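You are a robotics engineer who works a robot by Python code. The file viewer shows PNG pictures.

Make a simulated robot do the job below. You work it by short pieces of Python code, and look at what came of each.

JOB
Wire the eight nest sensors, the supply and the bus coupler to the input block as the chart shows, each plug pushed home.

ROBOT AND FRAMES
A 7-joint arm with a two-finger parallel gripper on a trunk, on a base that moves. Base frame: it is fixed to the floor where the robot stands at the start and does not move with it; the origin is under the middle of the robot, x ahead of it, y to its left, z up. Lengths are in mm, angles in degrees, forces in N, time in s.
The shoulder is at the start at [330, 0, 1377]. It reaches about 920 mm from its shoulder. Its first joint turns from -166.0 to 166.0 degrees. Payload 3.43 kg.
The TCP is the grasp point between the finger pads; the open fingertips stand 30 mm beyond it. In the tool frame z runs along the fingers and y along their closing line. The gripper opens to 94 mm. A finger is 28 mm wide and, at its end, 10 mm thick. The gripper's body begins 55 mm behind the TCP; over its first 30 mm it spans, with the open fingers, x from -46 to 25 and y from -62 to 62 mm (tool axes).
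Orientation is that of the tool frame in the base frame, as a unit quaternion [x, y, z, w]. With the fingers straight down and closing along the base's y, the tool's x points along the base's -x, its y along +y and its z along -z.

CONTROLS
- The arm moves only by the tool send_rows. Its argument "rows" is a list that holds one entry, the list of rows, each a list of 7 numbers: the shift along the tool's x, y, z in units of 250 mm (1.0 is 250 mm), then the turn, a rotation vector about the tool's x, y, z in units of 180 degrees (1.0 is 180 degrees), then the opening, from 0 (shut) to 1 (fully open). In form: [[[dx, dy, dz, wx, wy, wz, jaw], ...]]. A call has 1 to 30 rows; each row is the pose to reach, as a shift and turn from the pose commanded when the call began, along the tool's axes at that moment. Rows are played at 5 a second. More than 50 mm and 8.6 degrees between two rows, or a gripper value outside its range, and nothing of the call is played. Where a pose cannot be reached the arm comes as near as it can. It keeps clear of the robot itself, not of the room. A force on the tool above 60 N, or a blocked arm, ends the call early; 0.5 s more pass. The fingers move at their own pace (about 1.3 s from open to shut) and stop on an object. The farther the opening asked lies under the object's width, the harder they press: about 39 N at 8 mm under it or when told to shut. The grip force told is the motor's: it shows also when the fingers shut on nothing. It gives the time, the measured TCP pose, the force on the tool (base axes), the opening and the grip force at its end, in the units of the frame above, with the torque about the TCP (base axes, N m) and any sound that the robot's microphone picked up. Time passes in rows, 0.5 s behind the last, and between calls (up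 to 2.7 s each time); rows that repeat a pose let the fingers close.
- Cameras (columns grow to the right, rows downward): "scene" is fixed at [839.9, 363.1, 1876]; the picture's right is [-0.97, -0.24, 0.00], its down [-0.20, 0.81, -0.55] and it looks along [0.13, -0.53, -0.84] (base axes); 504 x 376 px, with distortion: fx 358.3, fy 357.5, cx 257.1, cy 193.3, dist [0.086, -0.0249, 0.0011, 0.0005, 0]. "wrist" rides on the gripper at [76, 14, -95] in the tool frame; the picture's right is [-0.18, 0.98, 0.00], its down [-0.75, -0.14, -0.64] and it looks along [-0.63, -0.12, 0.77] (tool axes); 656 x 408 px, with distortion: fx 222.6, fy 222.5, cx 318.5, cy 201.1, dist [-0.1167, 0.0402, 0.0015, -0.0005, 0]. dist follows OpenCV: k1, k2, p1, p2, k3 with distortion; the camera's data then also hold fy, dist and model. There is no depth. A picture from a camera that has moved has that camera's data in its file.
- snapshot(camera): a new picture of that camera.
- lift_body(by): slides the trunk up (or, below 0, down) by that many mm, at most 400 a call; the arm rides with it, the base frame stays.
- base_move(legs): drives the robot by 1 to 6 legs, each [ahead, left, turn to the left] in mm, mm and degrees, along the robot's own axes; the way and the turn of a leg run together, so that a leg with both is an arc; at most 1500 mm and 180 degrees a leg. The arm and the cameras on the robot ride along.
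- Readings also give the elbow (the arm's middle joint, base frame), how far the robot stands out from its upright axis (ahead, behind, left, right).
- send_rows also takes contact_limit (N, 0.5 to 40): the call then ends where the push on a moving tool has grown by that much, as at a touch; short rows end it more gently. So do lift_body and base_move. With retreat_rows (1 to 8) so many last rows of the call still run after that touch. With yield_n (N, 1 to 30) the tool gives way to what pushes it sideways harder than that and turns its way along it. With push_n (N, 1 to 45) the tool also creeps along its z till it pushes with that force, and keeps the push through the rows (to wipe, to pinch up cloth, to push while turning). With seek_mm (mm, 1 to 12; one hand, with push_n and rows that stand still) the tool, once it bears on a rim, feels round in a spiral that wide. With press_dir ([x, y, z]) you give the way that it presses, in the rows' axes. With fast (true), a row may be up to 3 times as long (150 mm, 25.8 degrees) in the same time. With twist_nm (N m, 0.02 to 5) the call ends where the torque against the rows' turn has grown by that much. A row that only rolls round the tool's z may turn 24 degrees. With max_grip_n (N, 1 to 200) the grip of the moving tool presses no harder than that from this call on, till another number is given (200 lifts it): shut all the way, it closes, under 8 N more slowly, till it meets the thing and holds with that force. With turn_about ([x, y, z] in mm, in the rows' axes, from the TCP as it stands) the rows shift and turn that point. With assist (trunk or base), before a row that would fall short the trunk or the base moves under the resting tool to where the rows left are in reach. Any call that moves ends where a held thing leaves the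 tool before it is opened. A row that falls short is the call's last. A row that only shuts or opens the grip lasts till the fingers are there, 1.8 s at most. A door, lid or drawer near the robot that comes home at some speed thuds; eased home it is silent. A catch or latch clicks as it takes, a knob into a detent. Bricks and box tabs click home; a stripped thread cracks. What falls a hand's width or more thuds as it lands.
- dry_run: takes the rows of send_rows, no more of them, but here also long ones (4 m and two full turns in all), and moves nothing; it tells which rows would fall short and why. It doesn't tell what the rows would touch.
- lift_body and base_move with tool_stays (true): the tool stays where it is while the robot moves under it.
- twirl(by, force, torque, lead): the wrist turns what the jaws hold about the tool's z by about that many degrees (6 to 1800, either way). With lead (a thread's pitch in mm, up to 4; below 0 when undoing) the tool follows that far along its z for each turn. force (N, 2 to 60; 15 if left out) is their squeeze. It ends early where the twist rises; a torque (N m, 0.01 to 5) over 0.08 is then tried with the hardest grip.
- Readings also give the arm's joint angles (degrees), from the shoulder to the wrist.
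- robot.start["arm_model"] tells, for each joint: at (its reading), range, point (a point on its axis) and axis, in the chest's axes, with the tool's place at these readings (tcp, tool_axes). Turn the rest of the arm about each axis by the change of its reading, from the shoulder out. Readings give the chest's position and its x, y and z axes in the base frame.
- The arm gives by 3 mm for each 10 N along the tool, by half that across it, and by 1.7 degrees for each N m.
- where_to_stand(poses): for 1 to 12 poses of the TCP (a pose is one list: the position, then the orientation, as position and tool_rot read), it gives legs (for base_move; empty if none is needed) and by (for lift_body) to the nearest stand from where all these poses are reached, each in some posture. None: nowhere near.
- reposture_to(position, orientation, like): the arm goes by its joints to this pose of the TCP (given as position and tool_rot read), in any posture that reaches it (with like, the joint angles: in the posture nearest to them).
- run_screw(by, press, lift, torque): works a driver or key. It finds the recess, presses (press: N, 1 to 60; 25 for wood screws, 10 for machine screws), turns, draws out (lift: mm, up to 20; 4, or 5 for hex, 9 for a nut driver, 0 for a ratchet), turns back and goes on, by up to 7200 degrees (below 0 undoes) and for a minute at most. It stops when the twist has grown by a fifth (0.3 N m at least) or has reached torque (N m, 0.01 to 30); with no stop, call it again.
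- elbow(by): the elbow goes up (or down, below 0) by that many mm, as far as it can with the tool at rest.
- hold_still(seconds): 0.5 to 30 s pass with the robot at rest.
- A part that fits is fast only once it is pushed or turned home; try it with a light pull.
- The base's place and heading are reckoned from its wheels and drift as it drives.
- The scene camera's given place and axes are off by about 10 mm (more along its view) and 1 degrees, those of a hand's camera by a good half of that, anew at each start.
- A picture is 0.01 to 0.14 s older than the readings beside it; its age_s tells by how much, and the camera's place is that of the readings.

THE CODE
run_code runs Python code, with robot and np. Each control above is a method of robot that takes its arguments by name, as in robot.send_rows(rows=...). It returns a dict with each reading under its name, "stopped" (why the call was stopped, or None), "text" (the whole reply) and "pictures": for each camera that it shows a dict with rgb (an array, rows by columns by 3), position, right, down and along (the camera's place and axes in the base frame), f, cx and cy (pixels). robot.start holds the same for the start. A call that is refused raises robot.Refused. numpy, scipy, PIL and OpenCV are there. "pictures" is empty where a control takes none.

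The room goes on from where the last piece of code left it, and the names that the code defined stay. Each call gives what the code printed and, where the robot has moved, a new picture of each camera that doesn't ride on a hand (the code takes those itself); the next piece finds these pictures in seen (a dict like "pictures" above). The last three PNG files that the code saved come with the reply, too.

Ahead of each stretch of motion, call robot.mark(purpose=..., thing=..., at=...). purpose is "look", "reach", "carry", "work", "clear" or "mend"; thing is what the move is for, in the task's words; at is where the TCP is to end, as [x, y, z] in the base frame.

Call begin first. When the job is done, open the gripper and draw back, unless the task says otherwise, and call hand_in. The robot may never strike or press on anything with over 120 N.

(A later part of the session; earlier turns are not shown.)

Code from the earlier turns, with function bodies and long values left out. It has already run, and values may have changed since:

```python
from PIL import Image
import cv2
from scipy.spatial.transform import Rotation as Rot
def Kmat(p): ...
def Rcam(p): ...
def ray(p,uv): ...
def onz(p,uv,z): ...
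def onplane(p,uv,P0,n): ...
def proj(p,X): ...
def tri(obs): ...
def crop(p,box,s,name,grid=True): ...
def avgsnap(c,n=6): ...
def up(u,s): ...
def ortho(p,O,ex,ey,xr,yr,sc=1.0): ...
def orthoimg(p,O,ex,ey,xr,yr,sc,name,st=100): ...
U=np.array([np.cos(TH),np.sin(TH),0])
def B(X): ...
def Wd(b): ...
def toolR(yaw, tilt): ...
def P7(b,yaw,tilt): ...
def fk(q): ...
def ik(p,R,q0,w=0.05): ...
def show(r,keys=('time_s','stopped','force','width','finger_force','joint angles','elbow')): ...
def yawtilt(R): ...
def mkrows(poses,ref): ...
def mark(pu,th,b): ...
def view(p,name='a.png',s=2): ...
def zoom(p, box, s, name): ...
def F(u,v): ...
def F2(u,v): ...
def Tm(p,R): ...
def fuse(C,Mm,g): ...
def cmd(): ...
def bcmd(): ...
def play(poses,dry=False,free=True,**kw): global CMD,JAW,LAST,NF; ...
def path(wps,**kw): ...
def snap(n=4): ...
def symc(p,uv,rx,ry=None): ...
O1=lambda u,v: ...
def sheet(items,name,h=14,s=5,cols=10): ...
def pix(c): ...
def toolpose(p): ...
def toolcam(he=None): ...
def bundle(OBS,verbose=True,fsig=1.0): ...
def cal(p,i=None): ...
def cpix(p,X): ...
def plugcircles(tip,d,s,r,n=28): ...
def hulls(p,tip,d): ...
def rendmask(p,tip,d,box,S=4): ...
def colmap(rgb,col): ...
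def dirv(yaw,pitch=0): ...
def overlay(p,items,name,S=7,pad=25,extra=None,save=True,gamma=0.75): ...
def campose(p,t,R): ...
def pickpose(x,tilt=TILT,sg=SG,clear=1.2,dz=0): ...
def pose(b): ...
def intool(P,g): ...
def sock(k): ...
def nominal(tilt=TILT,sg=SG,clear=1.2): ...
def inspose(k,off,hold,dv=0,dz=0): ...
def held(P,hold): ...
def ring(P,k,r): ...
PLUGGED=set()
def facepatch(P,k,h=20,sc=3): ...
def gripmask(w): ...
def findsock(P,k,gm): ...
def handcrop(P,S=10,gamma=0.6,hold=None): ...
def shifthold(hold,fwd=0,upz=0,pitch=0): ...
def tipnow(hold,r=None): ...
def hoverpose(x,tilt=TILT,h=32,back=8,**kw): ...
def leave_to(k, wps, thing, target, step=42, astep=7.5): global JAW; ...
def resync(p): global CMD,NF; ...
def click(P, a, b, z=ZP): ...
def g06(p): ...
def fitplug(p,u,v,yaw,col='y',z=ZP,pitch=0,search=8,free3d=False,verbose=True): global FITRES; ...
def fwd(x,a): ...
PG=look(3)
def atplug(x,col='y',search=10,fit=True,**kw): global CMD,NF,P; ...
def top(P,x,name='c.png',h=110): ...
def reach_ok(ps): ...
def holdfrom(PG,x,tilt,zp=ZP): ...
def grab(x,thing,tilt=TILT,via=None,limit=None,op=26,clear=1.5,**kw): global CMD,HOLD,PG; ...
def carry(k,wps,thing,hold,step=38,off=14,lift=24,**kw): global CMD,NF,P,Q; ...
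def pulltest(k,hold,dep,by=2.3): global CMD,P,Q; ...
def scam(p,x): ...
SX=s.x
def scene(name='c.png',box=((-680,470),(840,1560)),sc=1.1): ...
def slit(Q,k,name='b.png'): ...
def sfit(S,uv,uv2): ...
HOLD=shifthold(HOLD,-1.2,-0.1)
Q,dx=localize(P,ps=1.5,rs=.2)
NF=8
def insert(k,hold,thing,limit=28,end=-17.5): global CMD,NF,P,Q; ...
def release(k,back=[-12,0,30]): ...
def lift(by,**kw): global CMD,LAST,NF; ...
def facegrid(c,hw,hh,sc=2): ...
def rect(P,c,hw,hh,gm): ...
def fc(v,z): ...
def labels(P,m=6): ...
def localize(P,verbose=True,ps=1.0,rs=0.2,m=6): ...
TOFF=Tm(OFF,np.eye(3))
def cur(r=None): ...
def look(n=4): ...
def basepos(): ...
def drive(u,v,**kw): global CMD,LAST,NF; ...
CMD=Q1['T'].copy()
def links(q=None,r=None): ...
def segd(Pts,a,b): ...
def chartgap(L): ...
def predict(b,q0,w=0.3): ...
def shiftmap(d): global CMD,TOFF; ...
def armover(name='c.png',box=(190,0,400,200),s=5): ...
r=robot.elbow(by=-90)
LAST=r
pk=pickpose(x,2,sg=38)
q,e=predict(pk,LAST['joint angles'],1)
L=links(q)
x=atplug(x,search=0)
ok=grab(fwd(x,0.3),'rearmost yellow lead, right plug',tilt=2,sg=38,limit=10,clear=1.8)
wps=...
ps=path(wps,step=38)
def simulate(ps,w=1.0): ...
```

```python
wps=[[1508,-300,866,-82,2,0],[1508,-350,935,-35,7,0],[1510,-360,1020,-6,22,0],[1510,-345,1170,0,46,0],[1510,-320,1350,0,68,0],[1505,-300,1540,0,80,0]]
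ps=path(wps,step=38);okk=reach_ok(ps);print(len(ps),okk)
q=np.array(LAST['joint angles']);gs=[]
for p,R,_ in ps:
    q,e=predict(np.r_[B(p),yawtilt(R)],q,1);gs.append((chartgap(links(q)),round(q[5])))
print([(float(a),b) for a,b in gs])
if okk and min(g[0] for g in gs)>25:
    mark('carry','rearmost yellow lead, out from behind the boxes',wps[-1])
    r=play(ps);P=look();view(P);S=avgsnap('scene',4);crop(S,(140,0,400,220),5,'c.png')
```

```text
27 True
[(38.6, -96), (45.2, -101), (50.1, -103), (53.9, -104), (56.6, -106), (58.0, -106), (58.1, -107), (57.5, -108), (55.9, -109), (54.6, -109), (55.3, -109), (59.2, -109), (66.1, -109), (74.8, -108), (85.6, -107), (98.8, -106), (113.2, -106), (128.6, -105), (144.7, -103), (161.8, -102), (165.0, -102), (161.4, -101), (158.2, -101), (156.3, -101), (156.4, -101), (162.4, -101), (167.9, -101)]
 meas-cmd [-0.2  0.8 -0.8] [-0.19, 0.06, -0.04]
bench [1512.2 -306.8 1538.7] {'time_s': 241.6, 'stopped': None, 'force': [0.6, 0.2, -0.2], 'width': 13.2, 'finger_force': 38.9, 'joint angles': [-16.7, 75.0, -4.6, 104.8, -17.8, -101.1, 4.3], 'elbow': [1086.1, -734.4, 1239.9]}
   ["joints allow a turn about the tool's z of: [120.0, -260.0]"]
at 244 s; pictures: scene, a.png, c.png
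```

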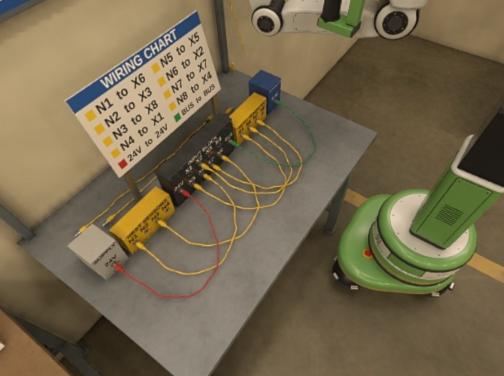

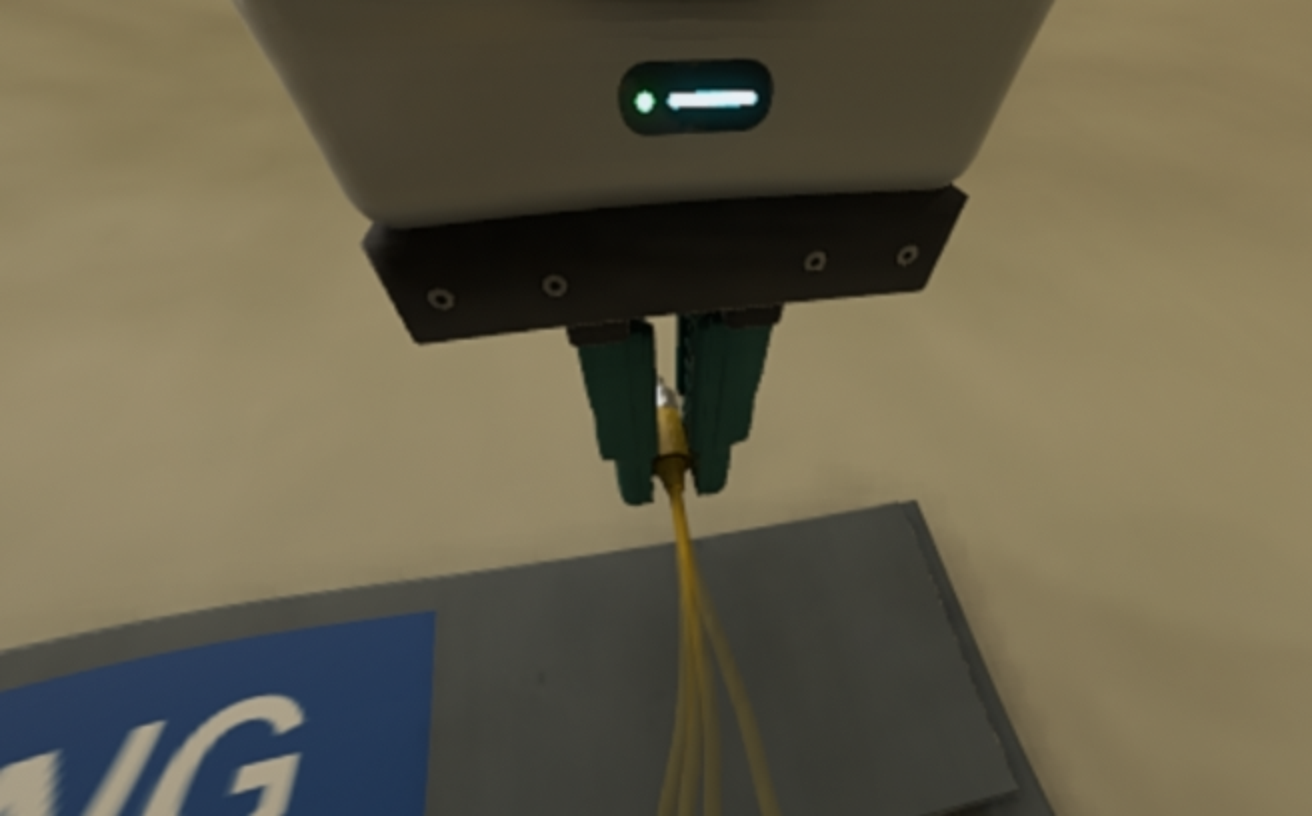

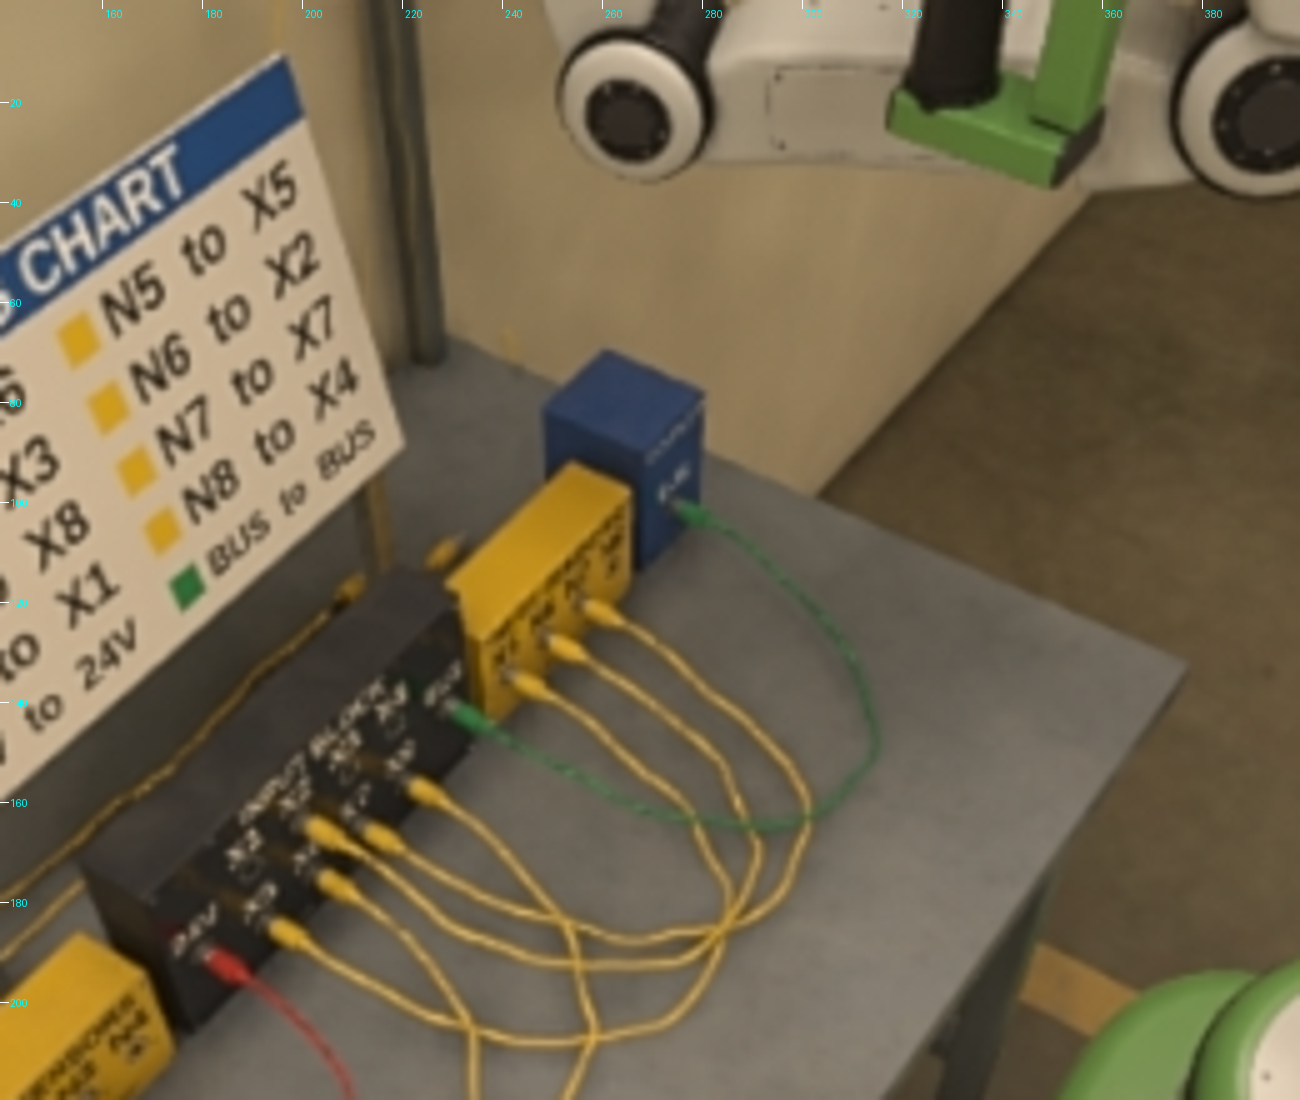

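```python
BG=S['rgb'].astype(float)
def film(n=8,box=(170,0,300,120),s=3,name='c.png'):
    fr=[];ts=[]
    for i in range(n):
        r=robot.snapshot(camera='scene');fr.append(r['pictures']['scene']['rgb']);ts.append(r.get('time_s'))
    ims=[np.array(Image.fromarray(f).crop(box).resize(((box[2]-box[0])*s,(box[3]-box[1])*s),Image.BICUBIC)) for f in fr]
    Image.fromarray(np.vstack([np.hstack(ims[i:i+4]) for i in range(0,n,4)])).save(name);print(ts);return fr
fr=film(12)
```

```text
[None, None, None, None, None, None, None, None, None, None, None, None]
at 249 s; pictures: c.png
```

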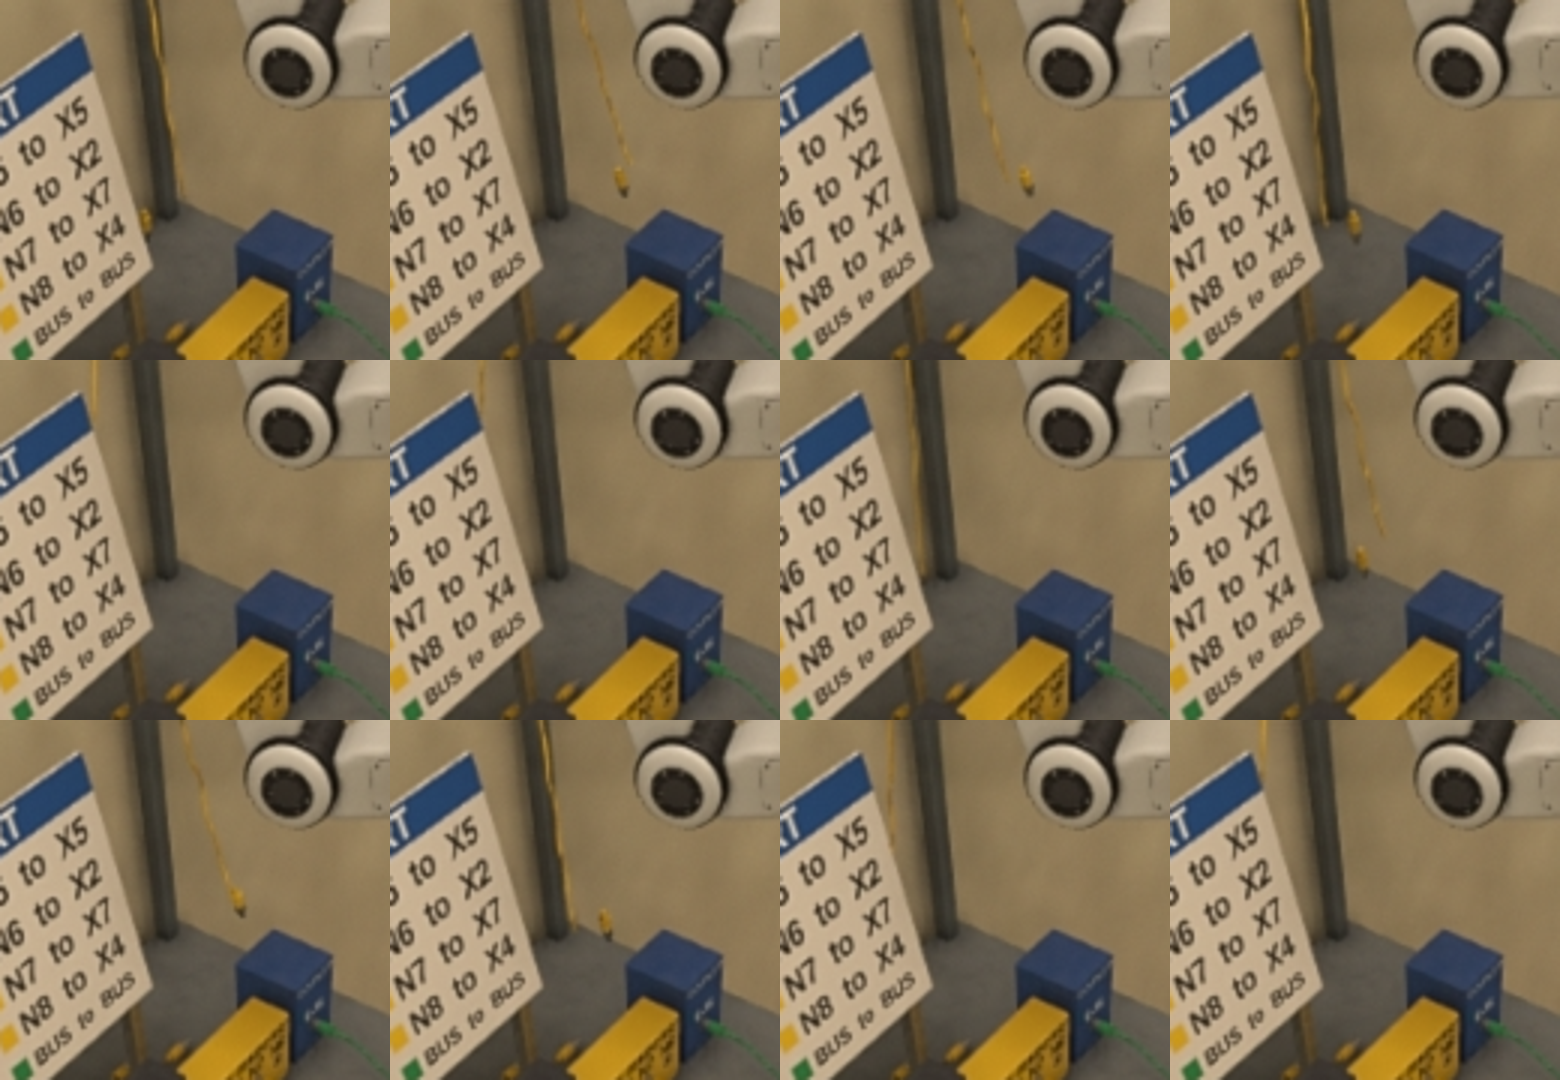

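```python
Sc=scam(S,SX)
for q in [(170+185/3,240/3),(170+(1030-780)/3,192/3),(170+(624-390)/3,194/3),(170+240/3,(915-720)/3),(170+(608-390)/3,(940-720)/3)]:
    print([B(onplane(Sc,q,Wd([uu,0,0]),U)) for uu in(1500,1530)])
p,R=cmd();print(B(p+R@HOLD[0]))
```

```text
[array([1500. , -328. ,  850.4]), array([1530. , -363. ,  813.7])]
[array([1500. , -487.7,  833. ]), array([1530. , -528.4,  795.6])]
[array([1500. , -447.7,  853.9]), array([1530. , -486.9,  817.3])]
[array([1500. , -462.3,  843.2]), array([1530. , -502.2,  806.2])]
[array([1500. , -406.5,  834.6]), array([1530. , -444.3,  797.3])]
[1537.2 -299.9 1573.3]
at 249 s; pictures: none, as the robot has not moved
```

```python
mark('mend','rearmost yellow lead, still its swing',[1505,-280,1478])
play(path([[1500,-275,1478,0,80,0]],step=20))
r=robot.hold_still(seconds=2.0);LAST=r
fr=film(8)
```

```text
meas-cmd [-0.   0.1 -1.3] [0.07, -0.05, -0.14]
bench [1507.4 -282.5 1476.2] {'time_s': 251.1, 'stopped': None, 'force': [0.5, -0.2, -1.0], 'width': 13.2, 'finger_force': 39.2, 'joint angles': [-19.0, 65.3, -6.1, 111.0, -21.2, -98.3, 6.7], 'elbow': [1068.8, -717.0, 1179.9]}
   ["joints allow a turn about the tool's z of: [160.0, -270.0]"]
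[None, None, None, None, None, None, None, None]
at 255 s; pictures: scene, c.png
```

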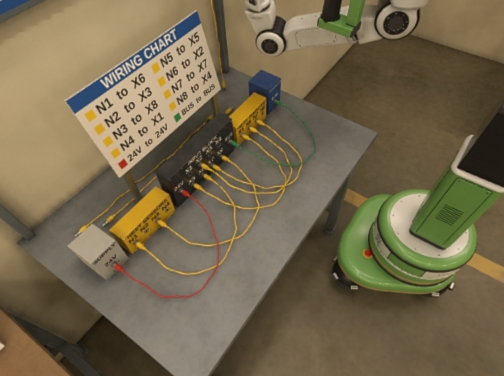

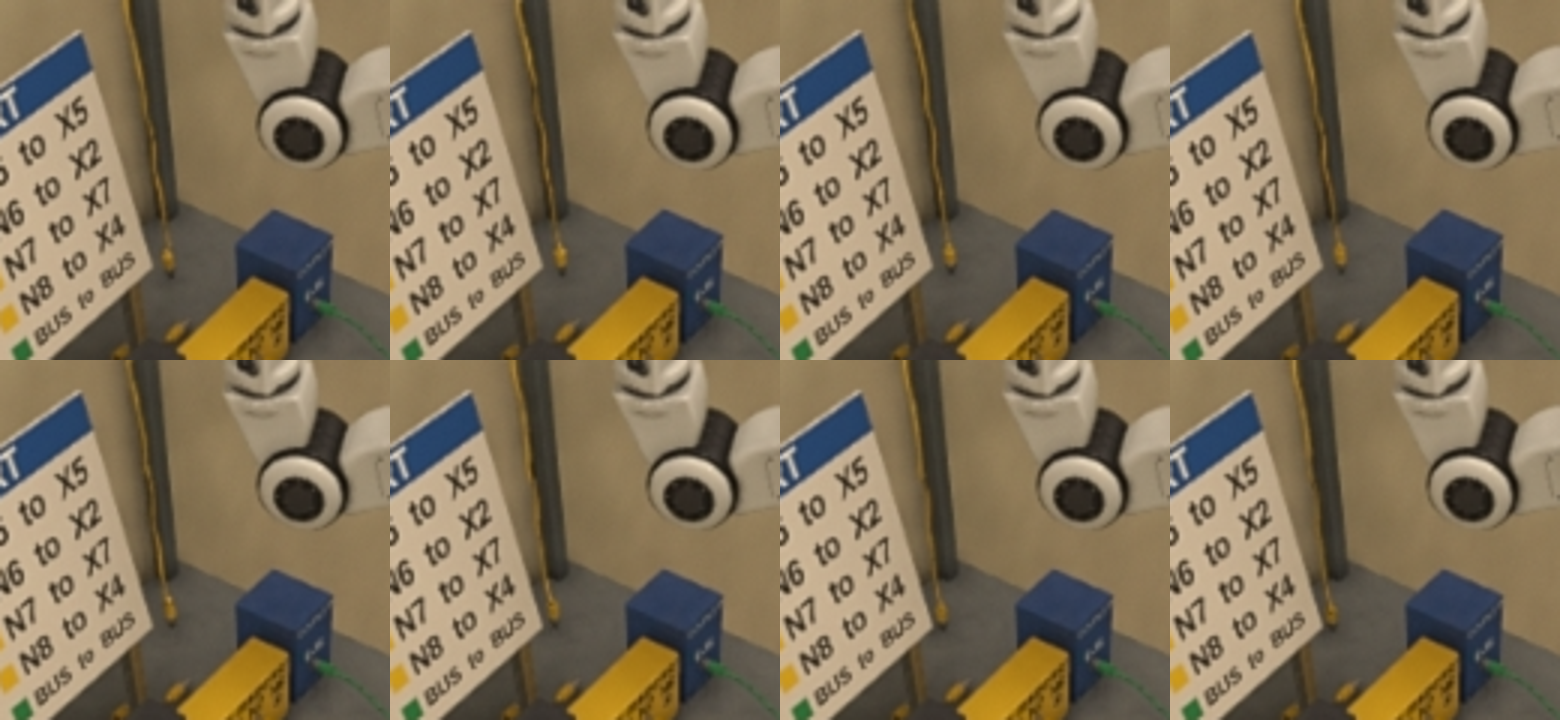

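```python
mark('carry','rearmost yellow lead, over the boxes',[945,-260,1470])
r=drive(410,40,tool_stays=True)
if not r['stopped']:
    lift(105);L=links();print(L)
    fr=film(4)
```

```text
bench [1507.6 -280.1 1476.7] {'time_s': 265.1, 'stopped': None, 'force': [-0.2, -1.0, 0.1], 'width': 13.2, 'finger_force': 38.2, 'joint angles': [20.7, 86.7, 10.7, 52.4, 19.8, -64.5, -23.4], 'elbow': [985.6, -493.6, 1318.2]}
base (array([409. ,  42.9]), np.float64(0.6999999999999993)) chest [ 750.2   41.6 1302.2]
bench [1506.8 -280.7 1581.2] {'time_s': 267.0, 'stopped': None, 'force': [0.5, 0.4, -0.2], 'width': 13.2, 'finger_force': 38.8, 'joint angles': [20.9, 86.9, 10.3, 52.2, 20.1, -64.5, -23.2], 'elbow': [984.7, -494.7, 1421.2]}
{'elbow': array([1089.6,  -86.6, 1423.1]), 'fore': array([1177.1, -130.5, 1477.1]), 'side': array([1303.2, -211. , 1643.4]), 'wrist': array([1298.5, -270.4, 1618.2]), 'cap': array([1305.8, -178.9, 1657. ]), 'cap2': array([1295.9, -302.5, 1604.6]), 'tcp': array([1500.4, -271.6, 1583.1])}
[None, None, None, None]
at 268 s; pictures: scene, c.png
```

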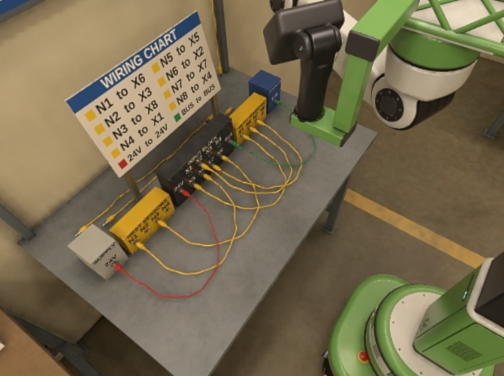

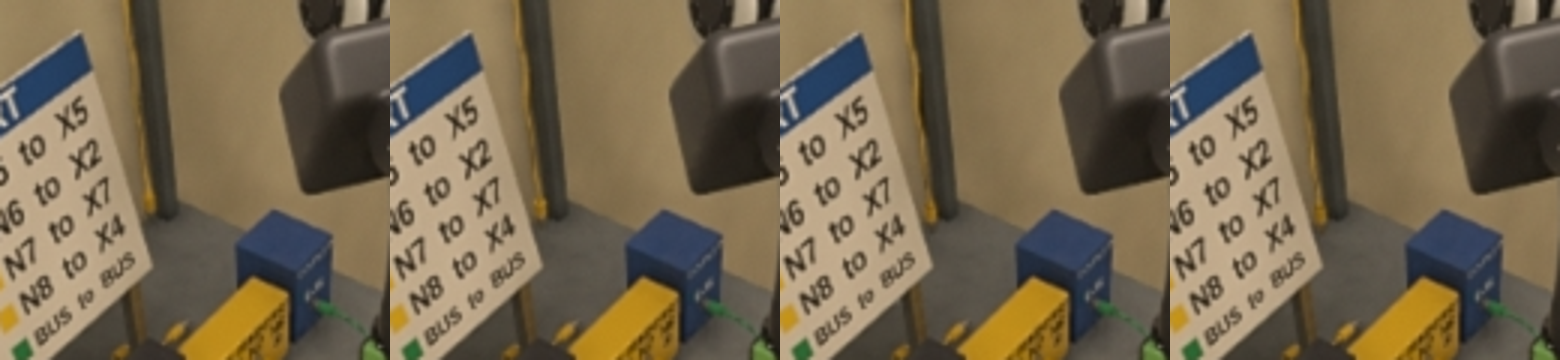

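```python
def dryall(ps):
    idx=np.unique(np.linspace(0,len(ps)-1,min(30,len(ps))).round().astype(int));t=robot.dry_run(rows=[mkrows([ps[i] for i in idx],cmd())])['text']
    print(len(ps),t[:330]);return 'every row' in t
pre=inspose('N4',22,HOLD);print(pre)
A=[[1455,-270,1625,0,80,0],[1230,-280,1625,0,74,0]]
cands={
'a':A+[[1030,-310,1545,8,50,0],[965,-310,1450,15,35,0],[1010,-120,1280,30,20,0],[1050,100,1080,42,8,0],[1100,270,930,35,2,0],np.r_[pre,0]],
'b':A+[[1030,-310,1545,0,60,0],[965,-310,1460,0,50,0],[1030,-120,1280,10,30,0],[1070,100,1080,30,12,0],[1110,270,930,30,2,0],np.r_[pre,0]],
'c':A+[[1030,-310,1545,15,60,0],[955,-300,1460,40,50,0],[990,-120,1280,50,25,0],[1040,100,1080,50,8,0],[1100,270,930,35,2,0],np.r_[pre,0]],
}
for k,w in cands.items(): print(k);dryall(path(w,step=40))
```

```text
[1221.2  312.4  869.7    0.2    1.8]
a
42 would fall short: row 16, 17, 18, 19, 20, 21, 22, 23, 24, 25, 26, 27, 28, 29, 30 (row 16: the arm would meet the robot's body; short by 26.0 mm and 2.0 degrees; another posture of the arm reaches the last pose; with assist the robot looks for a place from which the rows are in reach)
b
42 would fall short: row 15, 16, 17, 18, 19, 20, 21, 22, 23, 24, 25, 26, 27, 28, 29, 30 (row 15: joint 4 at its end (1 is at the shoulder); short by 60.0 mm and 4.0 degrees; another posture of the arm reaches the last pose; with assist the robot looks for a place from which the rows are in reach)
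c
43 would fall short: row 16, 17, 18, 19, 20, 21, 22, 23, 24, 25, 26, 27, 28, 29, 30 (row 16: joint 4 at its end (1 is at the shoulder); short by 6.0 mm and 1.0 degrees; another posture of the arm reaches the last pose; with assist the robot looks for a place from which the rows are in reach)
at 268 s; pictures: scene
```

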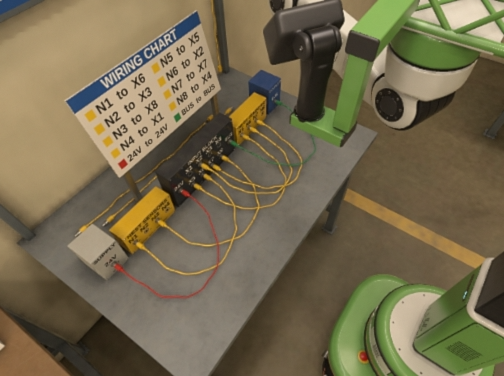

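```python
def dryq(ps):
    idx=np.unique(np.linspace(0,len(ps)-1,min(30,len(ps))).round().astype(int));t=robot.dry_run(rows=[mkrows([ps[i] for i in idx],cmd())])['text']
    if 'every row' in t: return 'OK'
    i=int(t.split('row ')[1].split(',')[0].split(' ')[0]);p,R,_=ps[idx[i-1]];return str(np.r_[B(p),yawtilt(R)].round())+t[t.find('('):t.find('(')+70]
import itertools
for (y1,t1),(u2,t2,y2) in itertools.product([(20,30),(40,40),(0,20)],[(1080,15,30),(1130,20,20),(1130,5,30),(1170,25,10)]):
    w=A+[[1030,-320,1545,y1/2,(t1+74)/2,0],[950,-320,1440,y1,t1,0],[(u2+950)/2,-190,1290,(y1+y2)/2,(t1+t2)/2,0],[u2,30,1120,y2,t2,0],[1150,250,935,25,2,0],np.r_[pre,0]]
    print(y1,t1,u2,t2,y2,dryq(path(w,step=40)))
```

```text
20 30 1080 15 30 [1023. -167. 1269.   26.   22.](row 17: joint 4 at its end (1 is at the shoulder); short by 21.0 mm a
20 30 1130 20 20 [1071. -131. 1240.   20.   24.](row 18: joint 4, 6 at its end (1 is at the shoulder); short by 40.0 m
20 30 1130 5 30 OK
20 30 1170 25 10 OK
40 40 1080 15 30 [1026. -158. 1261.   34.   25.](row 17: joint 4 at its end (1 is at the shoulder); short by 10.0 mm a
40 40 1130 20 20 [1070. -133. 1241.   26.   27.](row 18: joint 4, 6 at its end (1 is at the shoulder); short by 20.0 m
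40 40 1130 5 30 OK
40 40 1170 25 10 OK
0 20 1080 15 30 [1026. -160. 1263.   18.   17.](row 17: joint 4 at its end (1 is at the shoulder); short by 43.0 mm a
0 20 1130 20 20 [1069. -136. 1243.   13.   20.](row 18: joint 4, 6 at its end (1 is at the shoulder); short by 41.0 m
0 20 1130 5 30 OK
0 20 1170 25 10 OK
at 268 s; pictures: scene
```

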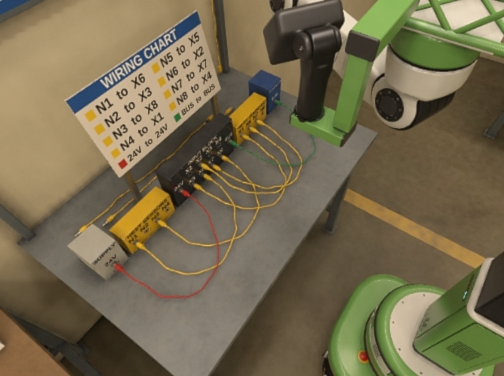

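```python
def shaped(wps,step=40,n=8,astep=7.5):
    ps=path(wps,step=step,ease=False,astep=astep);Bp=np.array([np.r_[B(p),yawtilt(R),w] for p,R,w in ps]);c=bcmd()
    Bp=np.vstack([np.tile(c,(n-1,1)),Bp,np.tile(Bp[-1],(n-1,1))])
    Sm=np.array([np.convolve(Bp[:,i],np.ones(n)/n,'valid') for i in range(6)]).T
    return [pose(b) for b in Sm]
best=None
for vland in(-265,-285,-305):
    s1=[[1470,-270,1640,0,80,0],[1200,-280,1635,0,72,0],[1010,vland,1550,20,55,0],[945,vland,1452,40,40,0]]
    s2=[[1040,-165,1285,35,20,0],[1130,40,1115,30,4,0],[1150,250,935,25,2,0],np.r_[pre,0]]
    p1=shaped(s1);res=dryq(p1+path(s2,start=s1[-1],step=40));print(vland,len(p1),res)
    if res=='OK': best=(s1,s2,p1);break
if best:
    s1,s2,p1=best;print(np.array([B(p) for p,_,_ in p1]).round().tolist())
    mark('carry','rearmost yellow lead, over the boxes',s1[-1]);r=play(p1)
    fr=film(4,box=(230,60,400,260),s=2);P=look(1);view(P)
```

```text
-265 25 OK
[[1498.0, -273.0, 1586.0], [1493.0, -272.0, 1593.0], [1484.0, -272.0, 1601.0], [1470.0, -272.0, 1608.0], [1451.0, -272.0, 1615.0], [1427.0, -273.0, 1622.0], [1398.0, -274.0, 1629.0], [1365.0, -274.0, 1636.0], [1329.0, -276.0, 1638.0], [1291.0, -277.0, 1637.0], [1254.0, -277.0, 1634.0], [1216.0, -277.0, 1629.0], [1180.0, -276.0, 1622.0], [1144.0, -275.0, 1613.0], [1110.0, -273.0, 1600.0], [1077.0, -271.0, 1584.0], [1047.0, -269.0, 1565.0], [1021.0, -268.0, 1543.0], [998.0, -266.0, 1522.0], [980.0, -265.0, 1503.0], [967.0, -265.0, 1487.0], [957.0, -265.0, 1473.0], [950.0, -265.0, 1463.0], [947.0, -265.0, 1456.0], [945.0, -265.0, 1452.0]]
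 meas-cmd [ 0.8  4.1 -0.9] [0.11, 0.01, -0.19]
bench [ 953.2 -268.5 1450.6] {'time_s': 274.0, 'stopped': None, 'force': [0.3, 0.8, -0.5], 'width': 13.2, 'finger_force': 39.0, 'joint angles': [109.9, 74.0, -32.2, 122.5, 127.5, -108.2, -13.6], 'elbow': [484.2, -527.6, 1336.4]}
   ["joints allow a turn about the tool's z of: [210.0, -160.0]"]
[None, None, None, None]
at 275 s; pictures: scene, c.png, a.png
```

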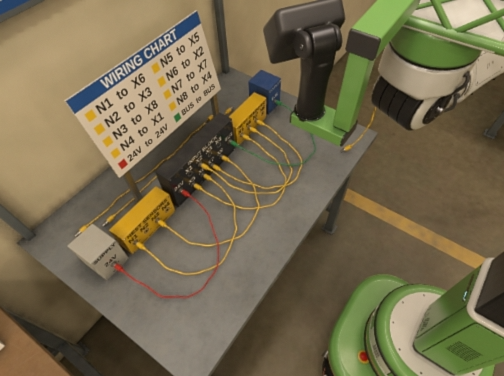

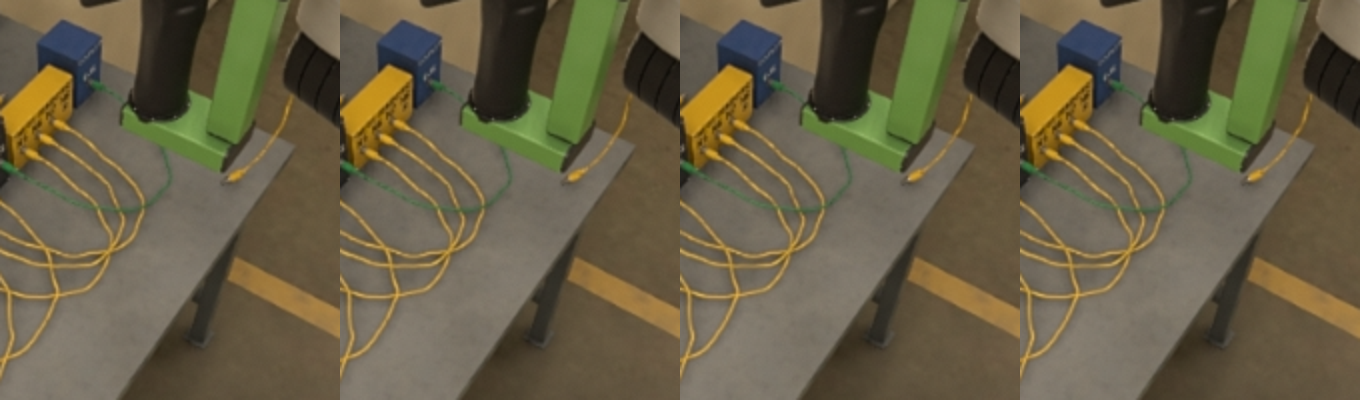

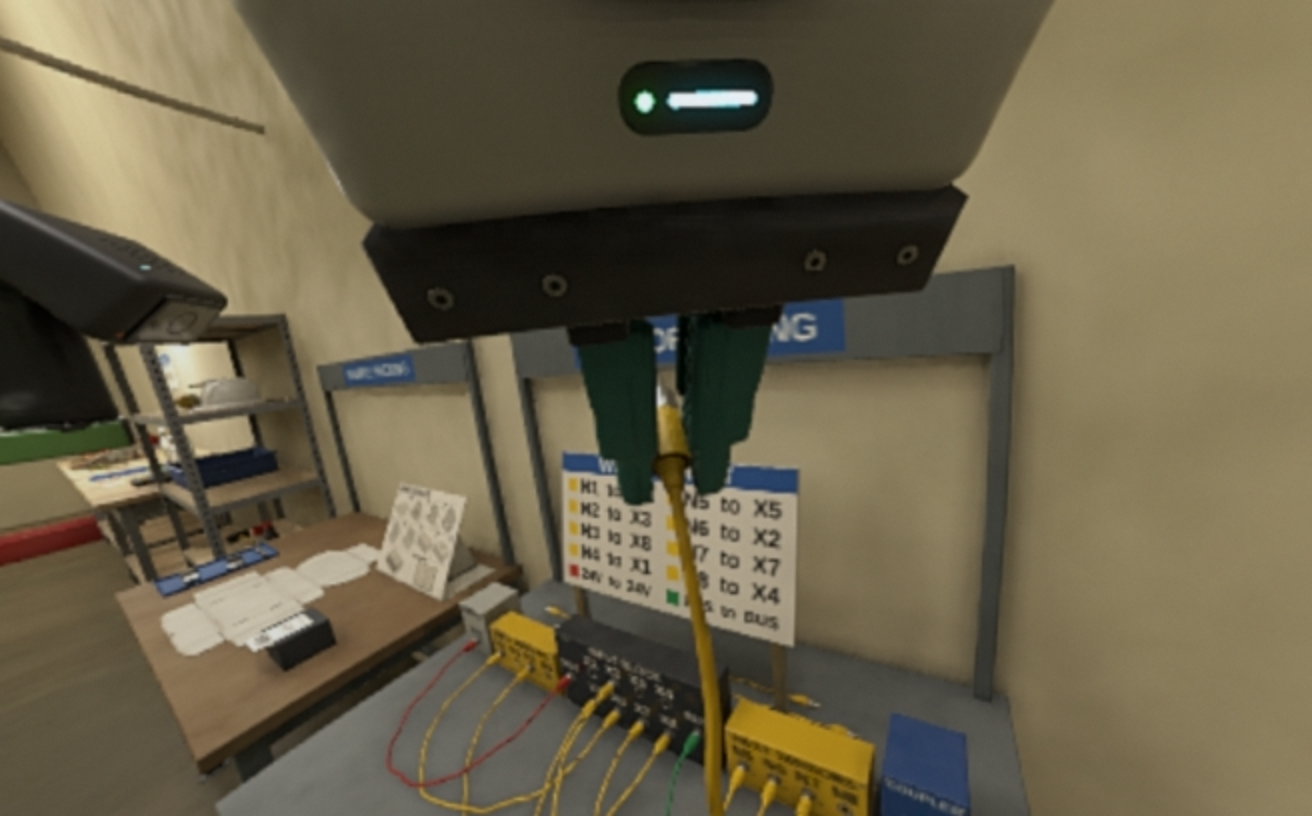

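```python
Sc=scam(avgsnap('scene',3),SX);print(B(onz(Sc,(341.5,151.5),803)),B(onz(Sc,(347,148.5),815)))
c=bcmd()
for k,s2 in enumerate([[[975,-170,1455,38,28,0],[1060,-60,1330,35,12,0],[1130,80,1120,30,4,0],[1150,255,935,25,2,0],np.r_[pre,0]],
           [[1000,-180,1455,35,22,0],[1090,-70,1320,30,8,0],[1140,80,1120,28,3,0],[1150,255,935,25,2,0],np.r_[pre,0]],
           [[1020,-190,1455,30,20,0],[1120,-80,1310,25,8,0],[1160,80,1120,25,3,0],[1160,255,935,22,2,0],np.r_[pre,0]],
           [[990,-190,1455,35,10,0],[1090,-80,1320,30,0,0],[1140,80,1120,28,0,0],[1150,255,935,25,2,0],np.r_[pre,0]]]):
    print(k,dryq(path(s2,step=36)))
```

```text
[ 934.3 -280.8  803. ] [ 921.3 -295.6  815. ]
0 [1074.  -38. 1299.   34.   10.](row 10: the arm would meet the robot's body; short by 32.0 mm and 2.0
1 OK
2 OK
3 OK
at 275 s; pictures: scene
```

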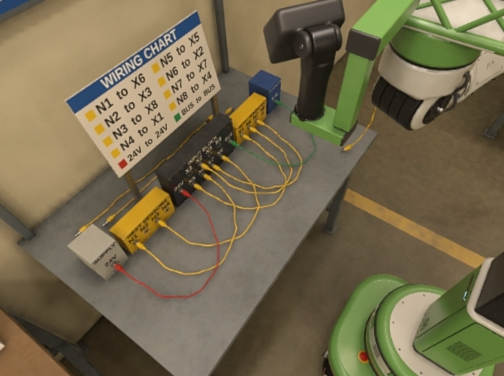

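```python
def handcrop(P,S=10,gamma=0.6,hold=None):
    x0,y0,x1,y1=295,135,350,235
    im=cv2.resize(((P['rgb'][y0:y1,x0:x1]/255.)**gamma*255).astype(np.uint8),None,fx=S,fy=S,interpolation=cv2.INTER_CUBIC)
    if hold is not None:
        tc=toolcam();cv=lambda h:np.round((((h-[x0,y0])+.5)*S-.5)*16).astype(np.int32)
        for s,r in[(0.5,3.6),(12,6.5),(23,7.3),(44,7.3),(54,3.5)]:
            for q in cv(cpix(tc,plugcircles(hold[0],hold[1],s,r,20))): cv2.circle(im,tuple(int(a) for a in q),16,(0,60,255),-1,cv2.LINE_AA,4)
    return im[::-1,::-1]
def relocate(k,hold):
    # after a drive: take the map offset from the labels
    global P,Q,CMD,NF,TOFF
    P=look();Q,dx=localize(P,ps=15,rs=1.0,m=16);view(P)
    if len(P['socks'])>=4:
        a=np.radians(dx[5]);Rz=Rot.from_euler('z',a).as_matrix();p=P['T'][:3,3];d=Wd([dx[0],dx[1],0.5*dx[2]])
        TOFF=Tm(p+d-Rz@p,Rz)@TOFF;CMD=Q['T'].copy();NF=8
    Image.fromarray(np.hstack([handcrop(PG,hold=hold),handcrop(P,hold=hold)])).save('b.png')
    print('tip-socket',B(held(Q,hold)[0])-sock(k),yawtilt(Q['T'][:3,:3]))
pre=inspose('N4',25,HOLD)
s2=[[990,-190,1455,35,12,0],[1090,-80,1320,30,2,0],[1135,80,1120,28,1,0],[1140,250,950,24,2,0],[1180,307,893,6,2,0],np.r_[pre,0]]
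ps=path(s2,step=36);res=dryq(ps);print(len(ps),res)
if res=='OK':
    mark('carry','rearmost yellow lead to N4',pre);play(ps);relocate('N4',HOLD);S=scene()
```

```text
29 OK
 meas-cmd [3.5 0.2 2.4] [-0.06, -0.2, -0.04]
bench [1229.1  305.   871.6] {'time_s': 280.9, 'stopped': None, 'force': [0.9, 0.3, 0.3], 'width': 13.2, 'finger_force': 38.9, 'joint angles': [9.4, 59.2, -106.7, 77.4, 59.3, -68.9, 79.2], 'elbow': [1001.0, -366.2, 1207.9]}
   ["joints allow a turn about the tool's z of: [110.0, -260.0]"]
 located by ['N1', 'X2', 'X3', 'X6', 'X7', 'tL1'] ['N2'] fix [1.11, -7.1, 0.26, 0.1, -0.05, 0.16] rms px 0.08
tip-socket [-21.4  -6.6   2.8] (np.float64(0.2639088459648203), np.float64(2.0685372292518376))
at 281 s; pictures: scene, a.png, b.png, c.png
```

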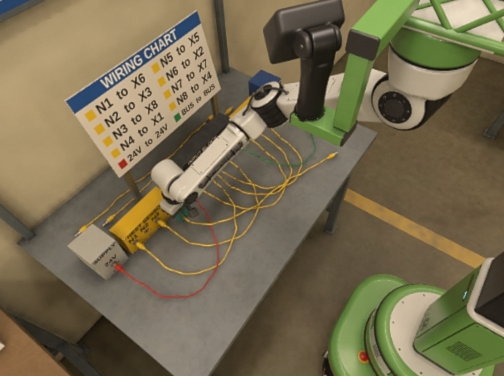

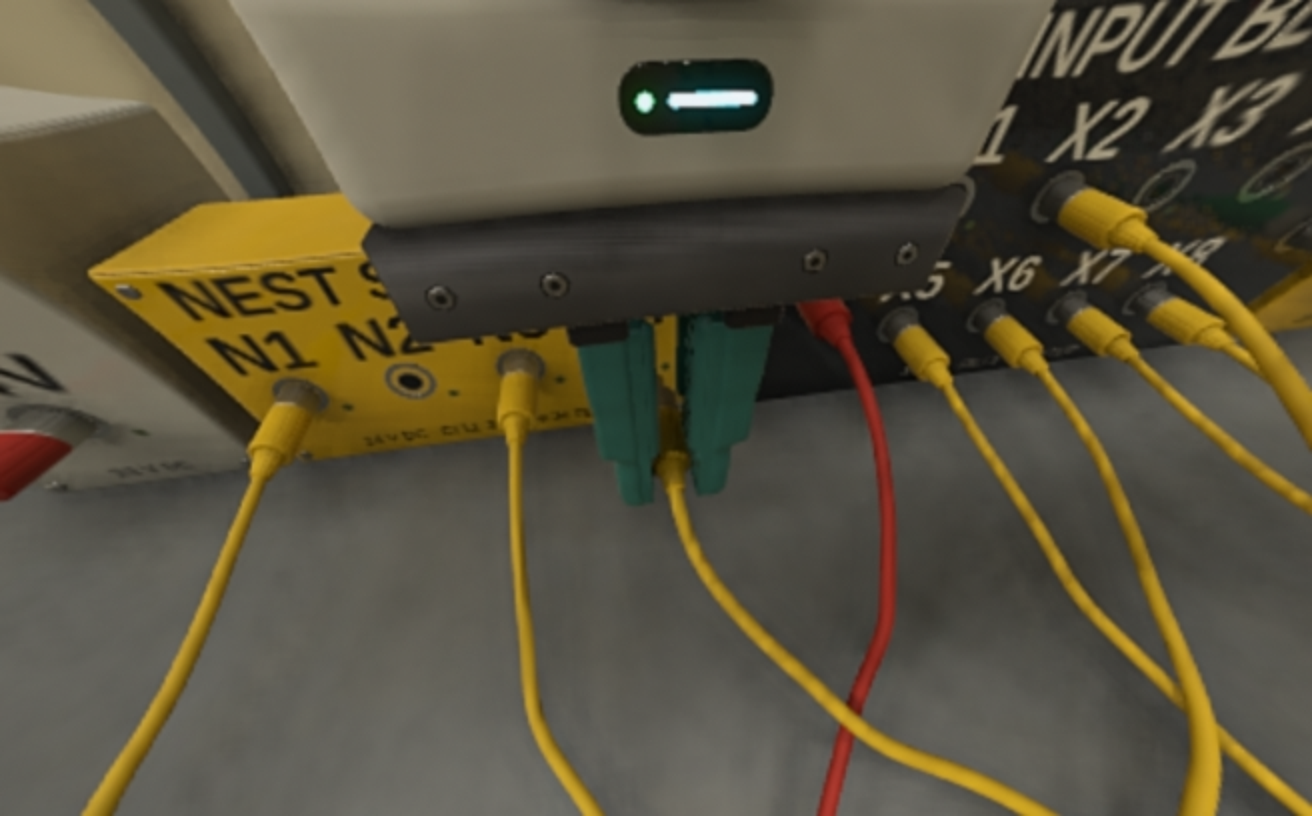

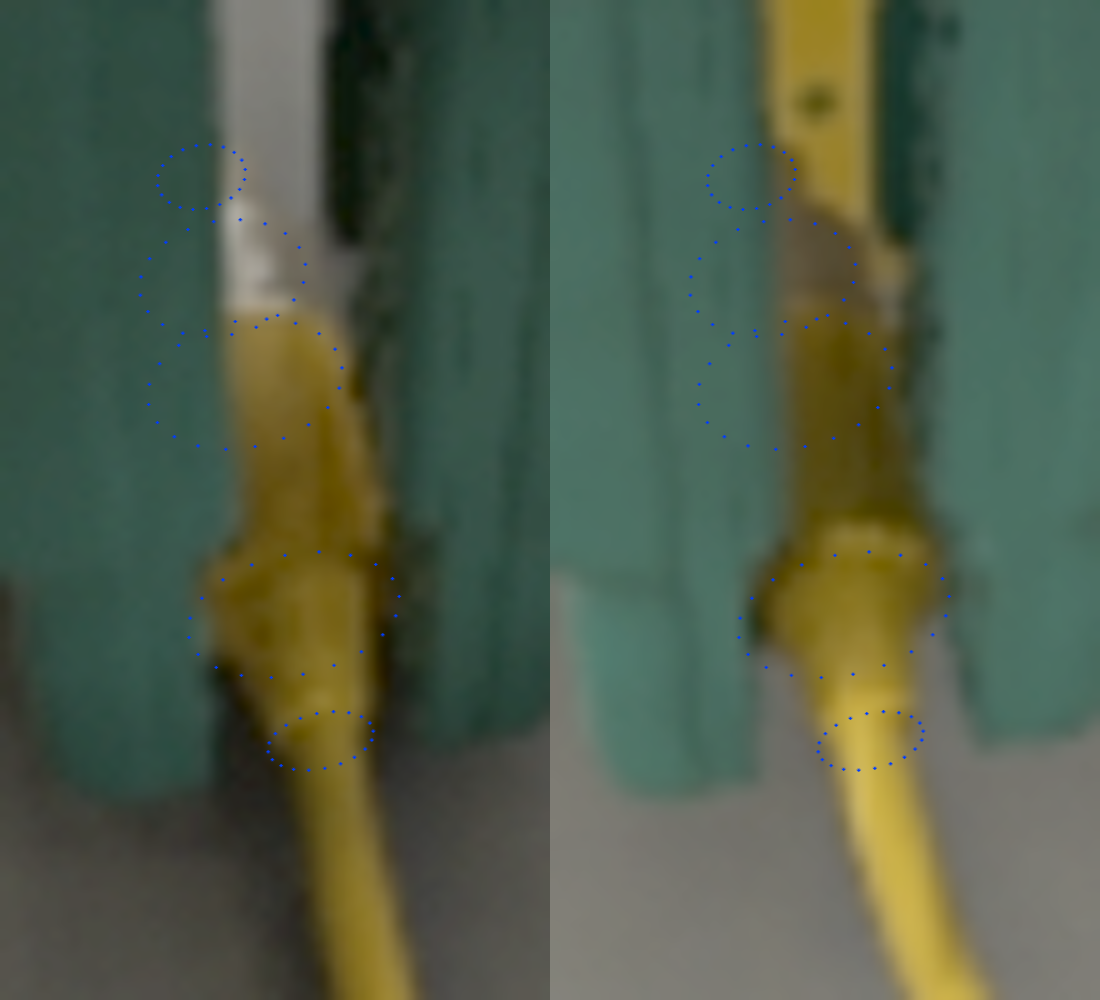

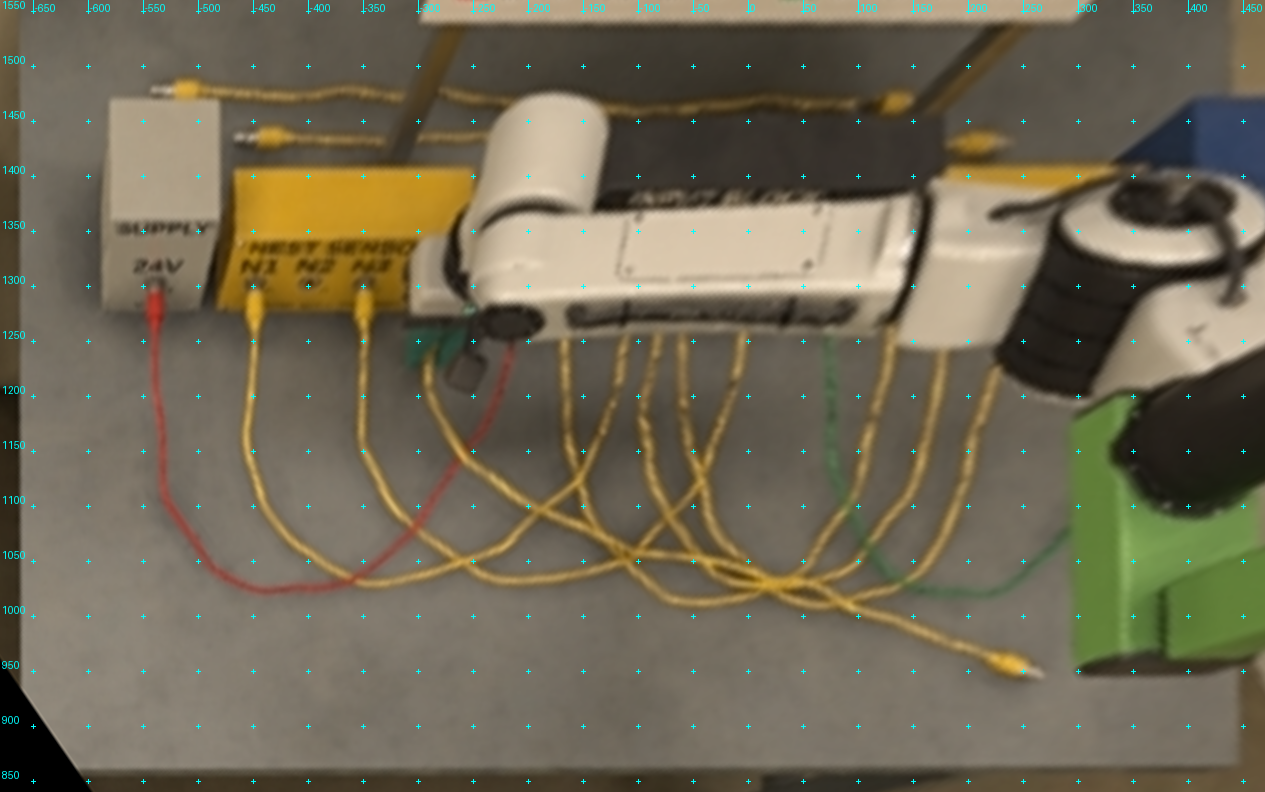

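```python
import inspect
print(bcmd())
print(PLUGGED)
```

```text
[1221.7  305.7  872.3    0.3    2.1    0. ]
{'X7', 'N1', 'X5', 'N5', 'X8', 'S24', 'X2', 'N3', 'N7', 'X6', 'CBUS', 'I24', 'N6', 'IBUS'}
at 281 s; pictures: none, as the robot has not moved
```

```python
HOLD=shifthold(HOLD,0.8,0.2)
ok=insert('N4',HOLD,'plug of rear lead')
print(ok,bcmd())
```

```text
meas-cmd [-0.  -1.6 -3.9] [-0.37, 0.21, 0.12]
bench [1243.7  310.3  865. ] {'time_s': 281.9, 'stopped': None, 'force': [-0.5, -0.3, 0.3], 'width': 13.2, 'finger_force': 39.0, 'joint angles': [5.8, 59.8, -105.8, 71.1, 62.5, -67.2, 76.1], 'elbow': [1011.0, -350.0, 1210.9]}
   ["joints allow a turn about the tool's z of: [110.0, -250.0]"]
 located by ['N1', 'X2', 'X6', 'X7', 'tL1'] ['N2', 'X1'] fix [0.12, 0.97, -0.0, 0.04, -0.03, 0.02] rms px 0.11
near [-5.1 -0.1 -2.3]
 meas-cmd [-4.9 -0.6  0. ] [-0.33, 0.57, 0.01]
bench [1261.3  311.3  868.9] {'time_s': 283.8, 'stopped': None, 'force': [-19.5, 1.8, 5.7], 'width': 13.4, 'finger_force': 39.2, 'joint angles': [3.1, 60.2, -103.7, 65.3, 65.0, -66.6, 71.9], 'elbow': [1015.4, -335.0, 1214.5]}
   ["joints allow a turn about the tool's z of: [110.0, -240.0]", 'heard: snap']
pushed: snap True force [-18.8  -5.5   5.7] tip [12.1  0.1 -1.1] 8
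 meas-cmd [ 2.4 -0.9  0.4] [0.16, -0.15, 0.13]
bench [1260.9  311.1  868.5] {'time_s': 284.7, 'stopped': None, 'force': [1.9, -1.5, 0.6], 'width': 13.3, 'finger_force': 39.6, 'joint angles': [4.1, 59.9, -103.9, 66.8, 63.6, -66.4, 72.8], 'elbow': [1014.3, -342.2, 1213.8]}
   ["joints allow a turn about the tool's z of: [110.0, -250.0]"]
pulled: force [ 2.3 -0.7  0.6] tip [12.1  0.1 -0.9]
True [1252.2  312.6  868.7    0.2    1.8    0. ]
at 285 s; pictures: scene
```

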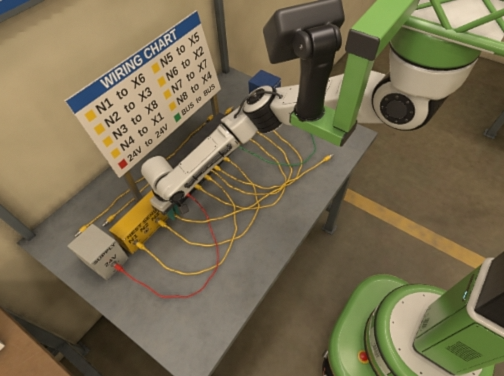

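```python
scene()
```

```text
at 285 s; pictures: c.png
```

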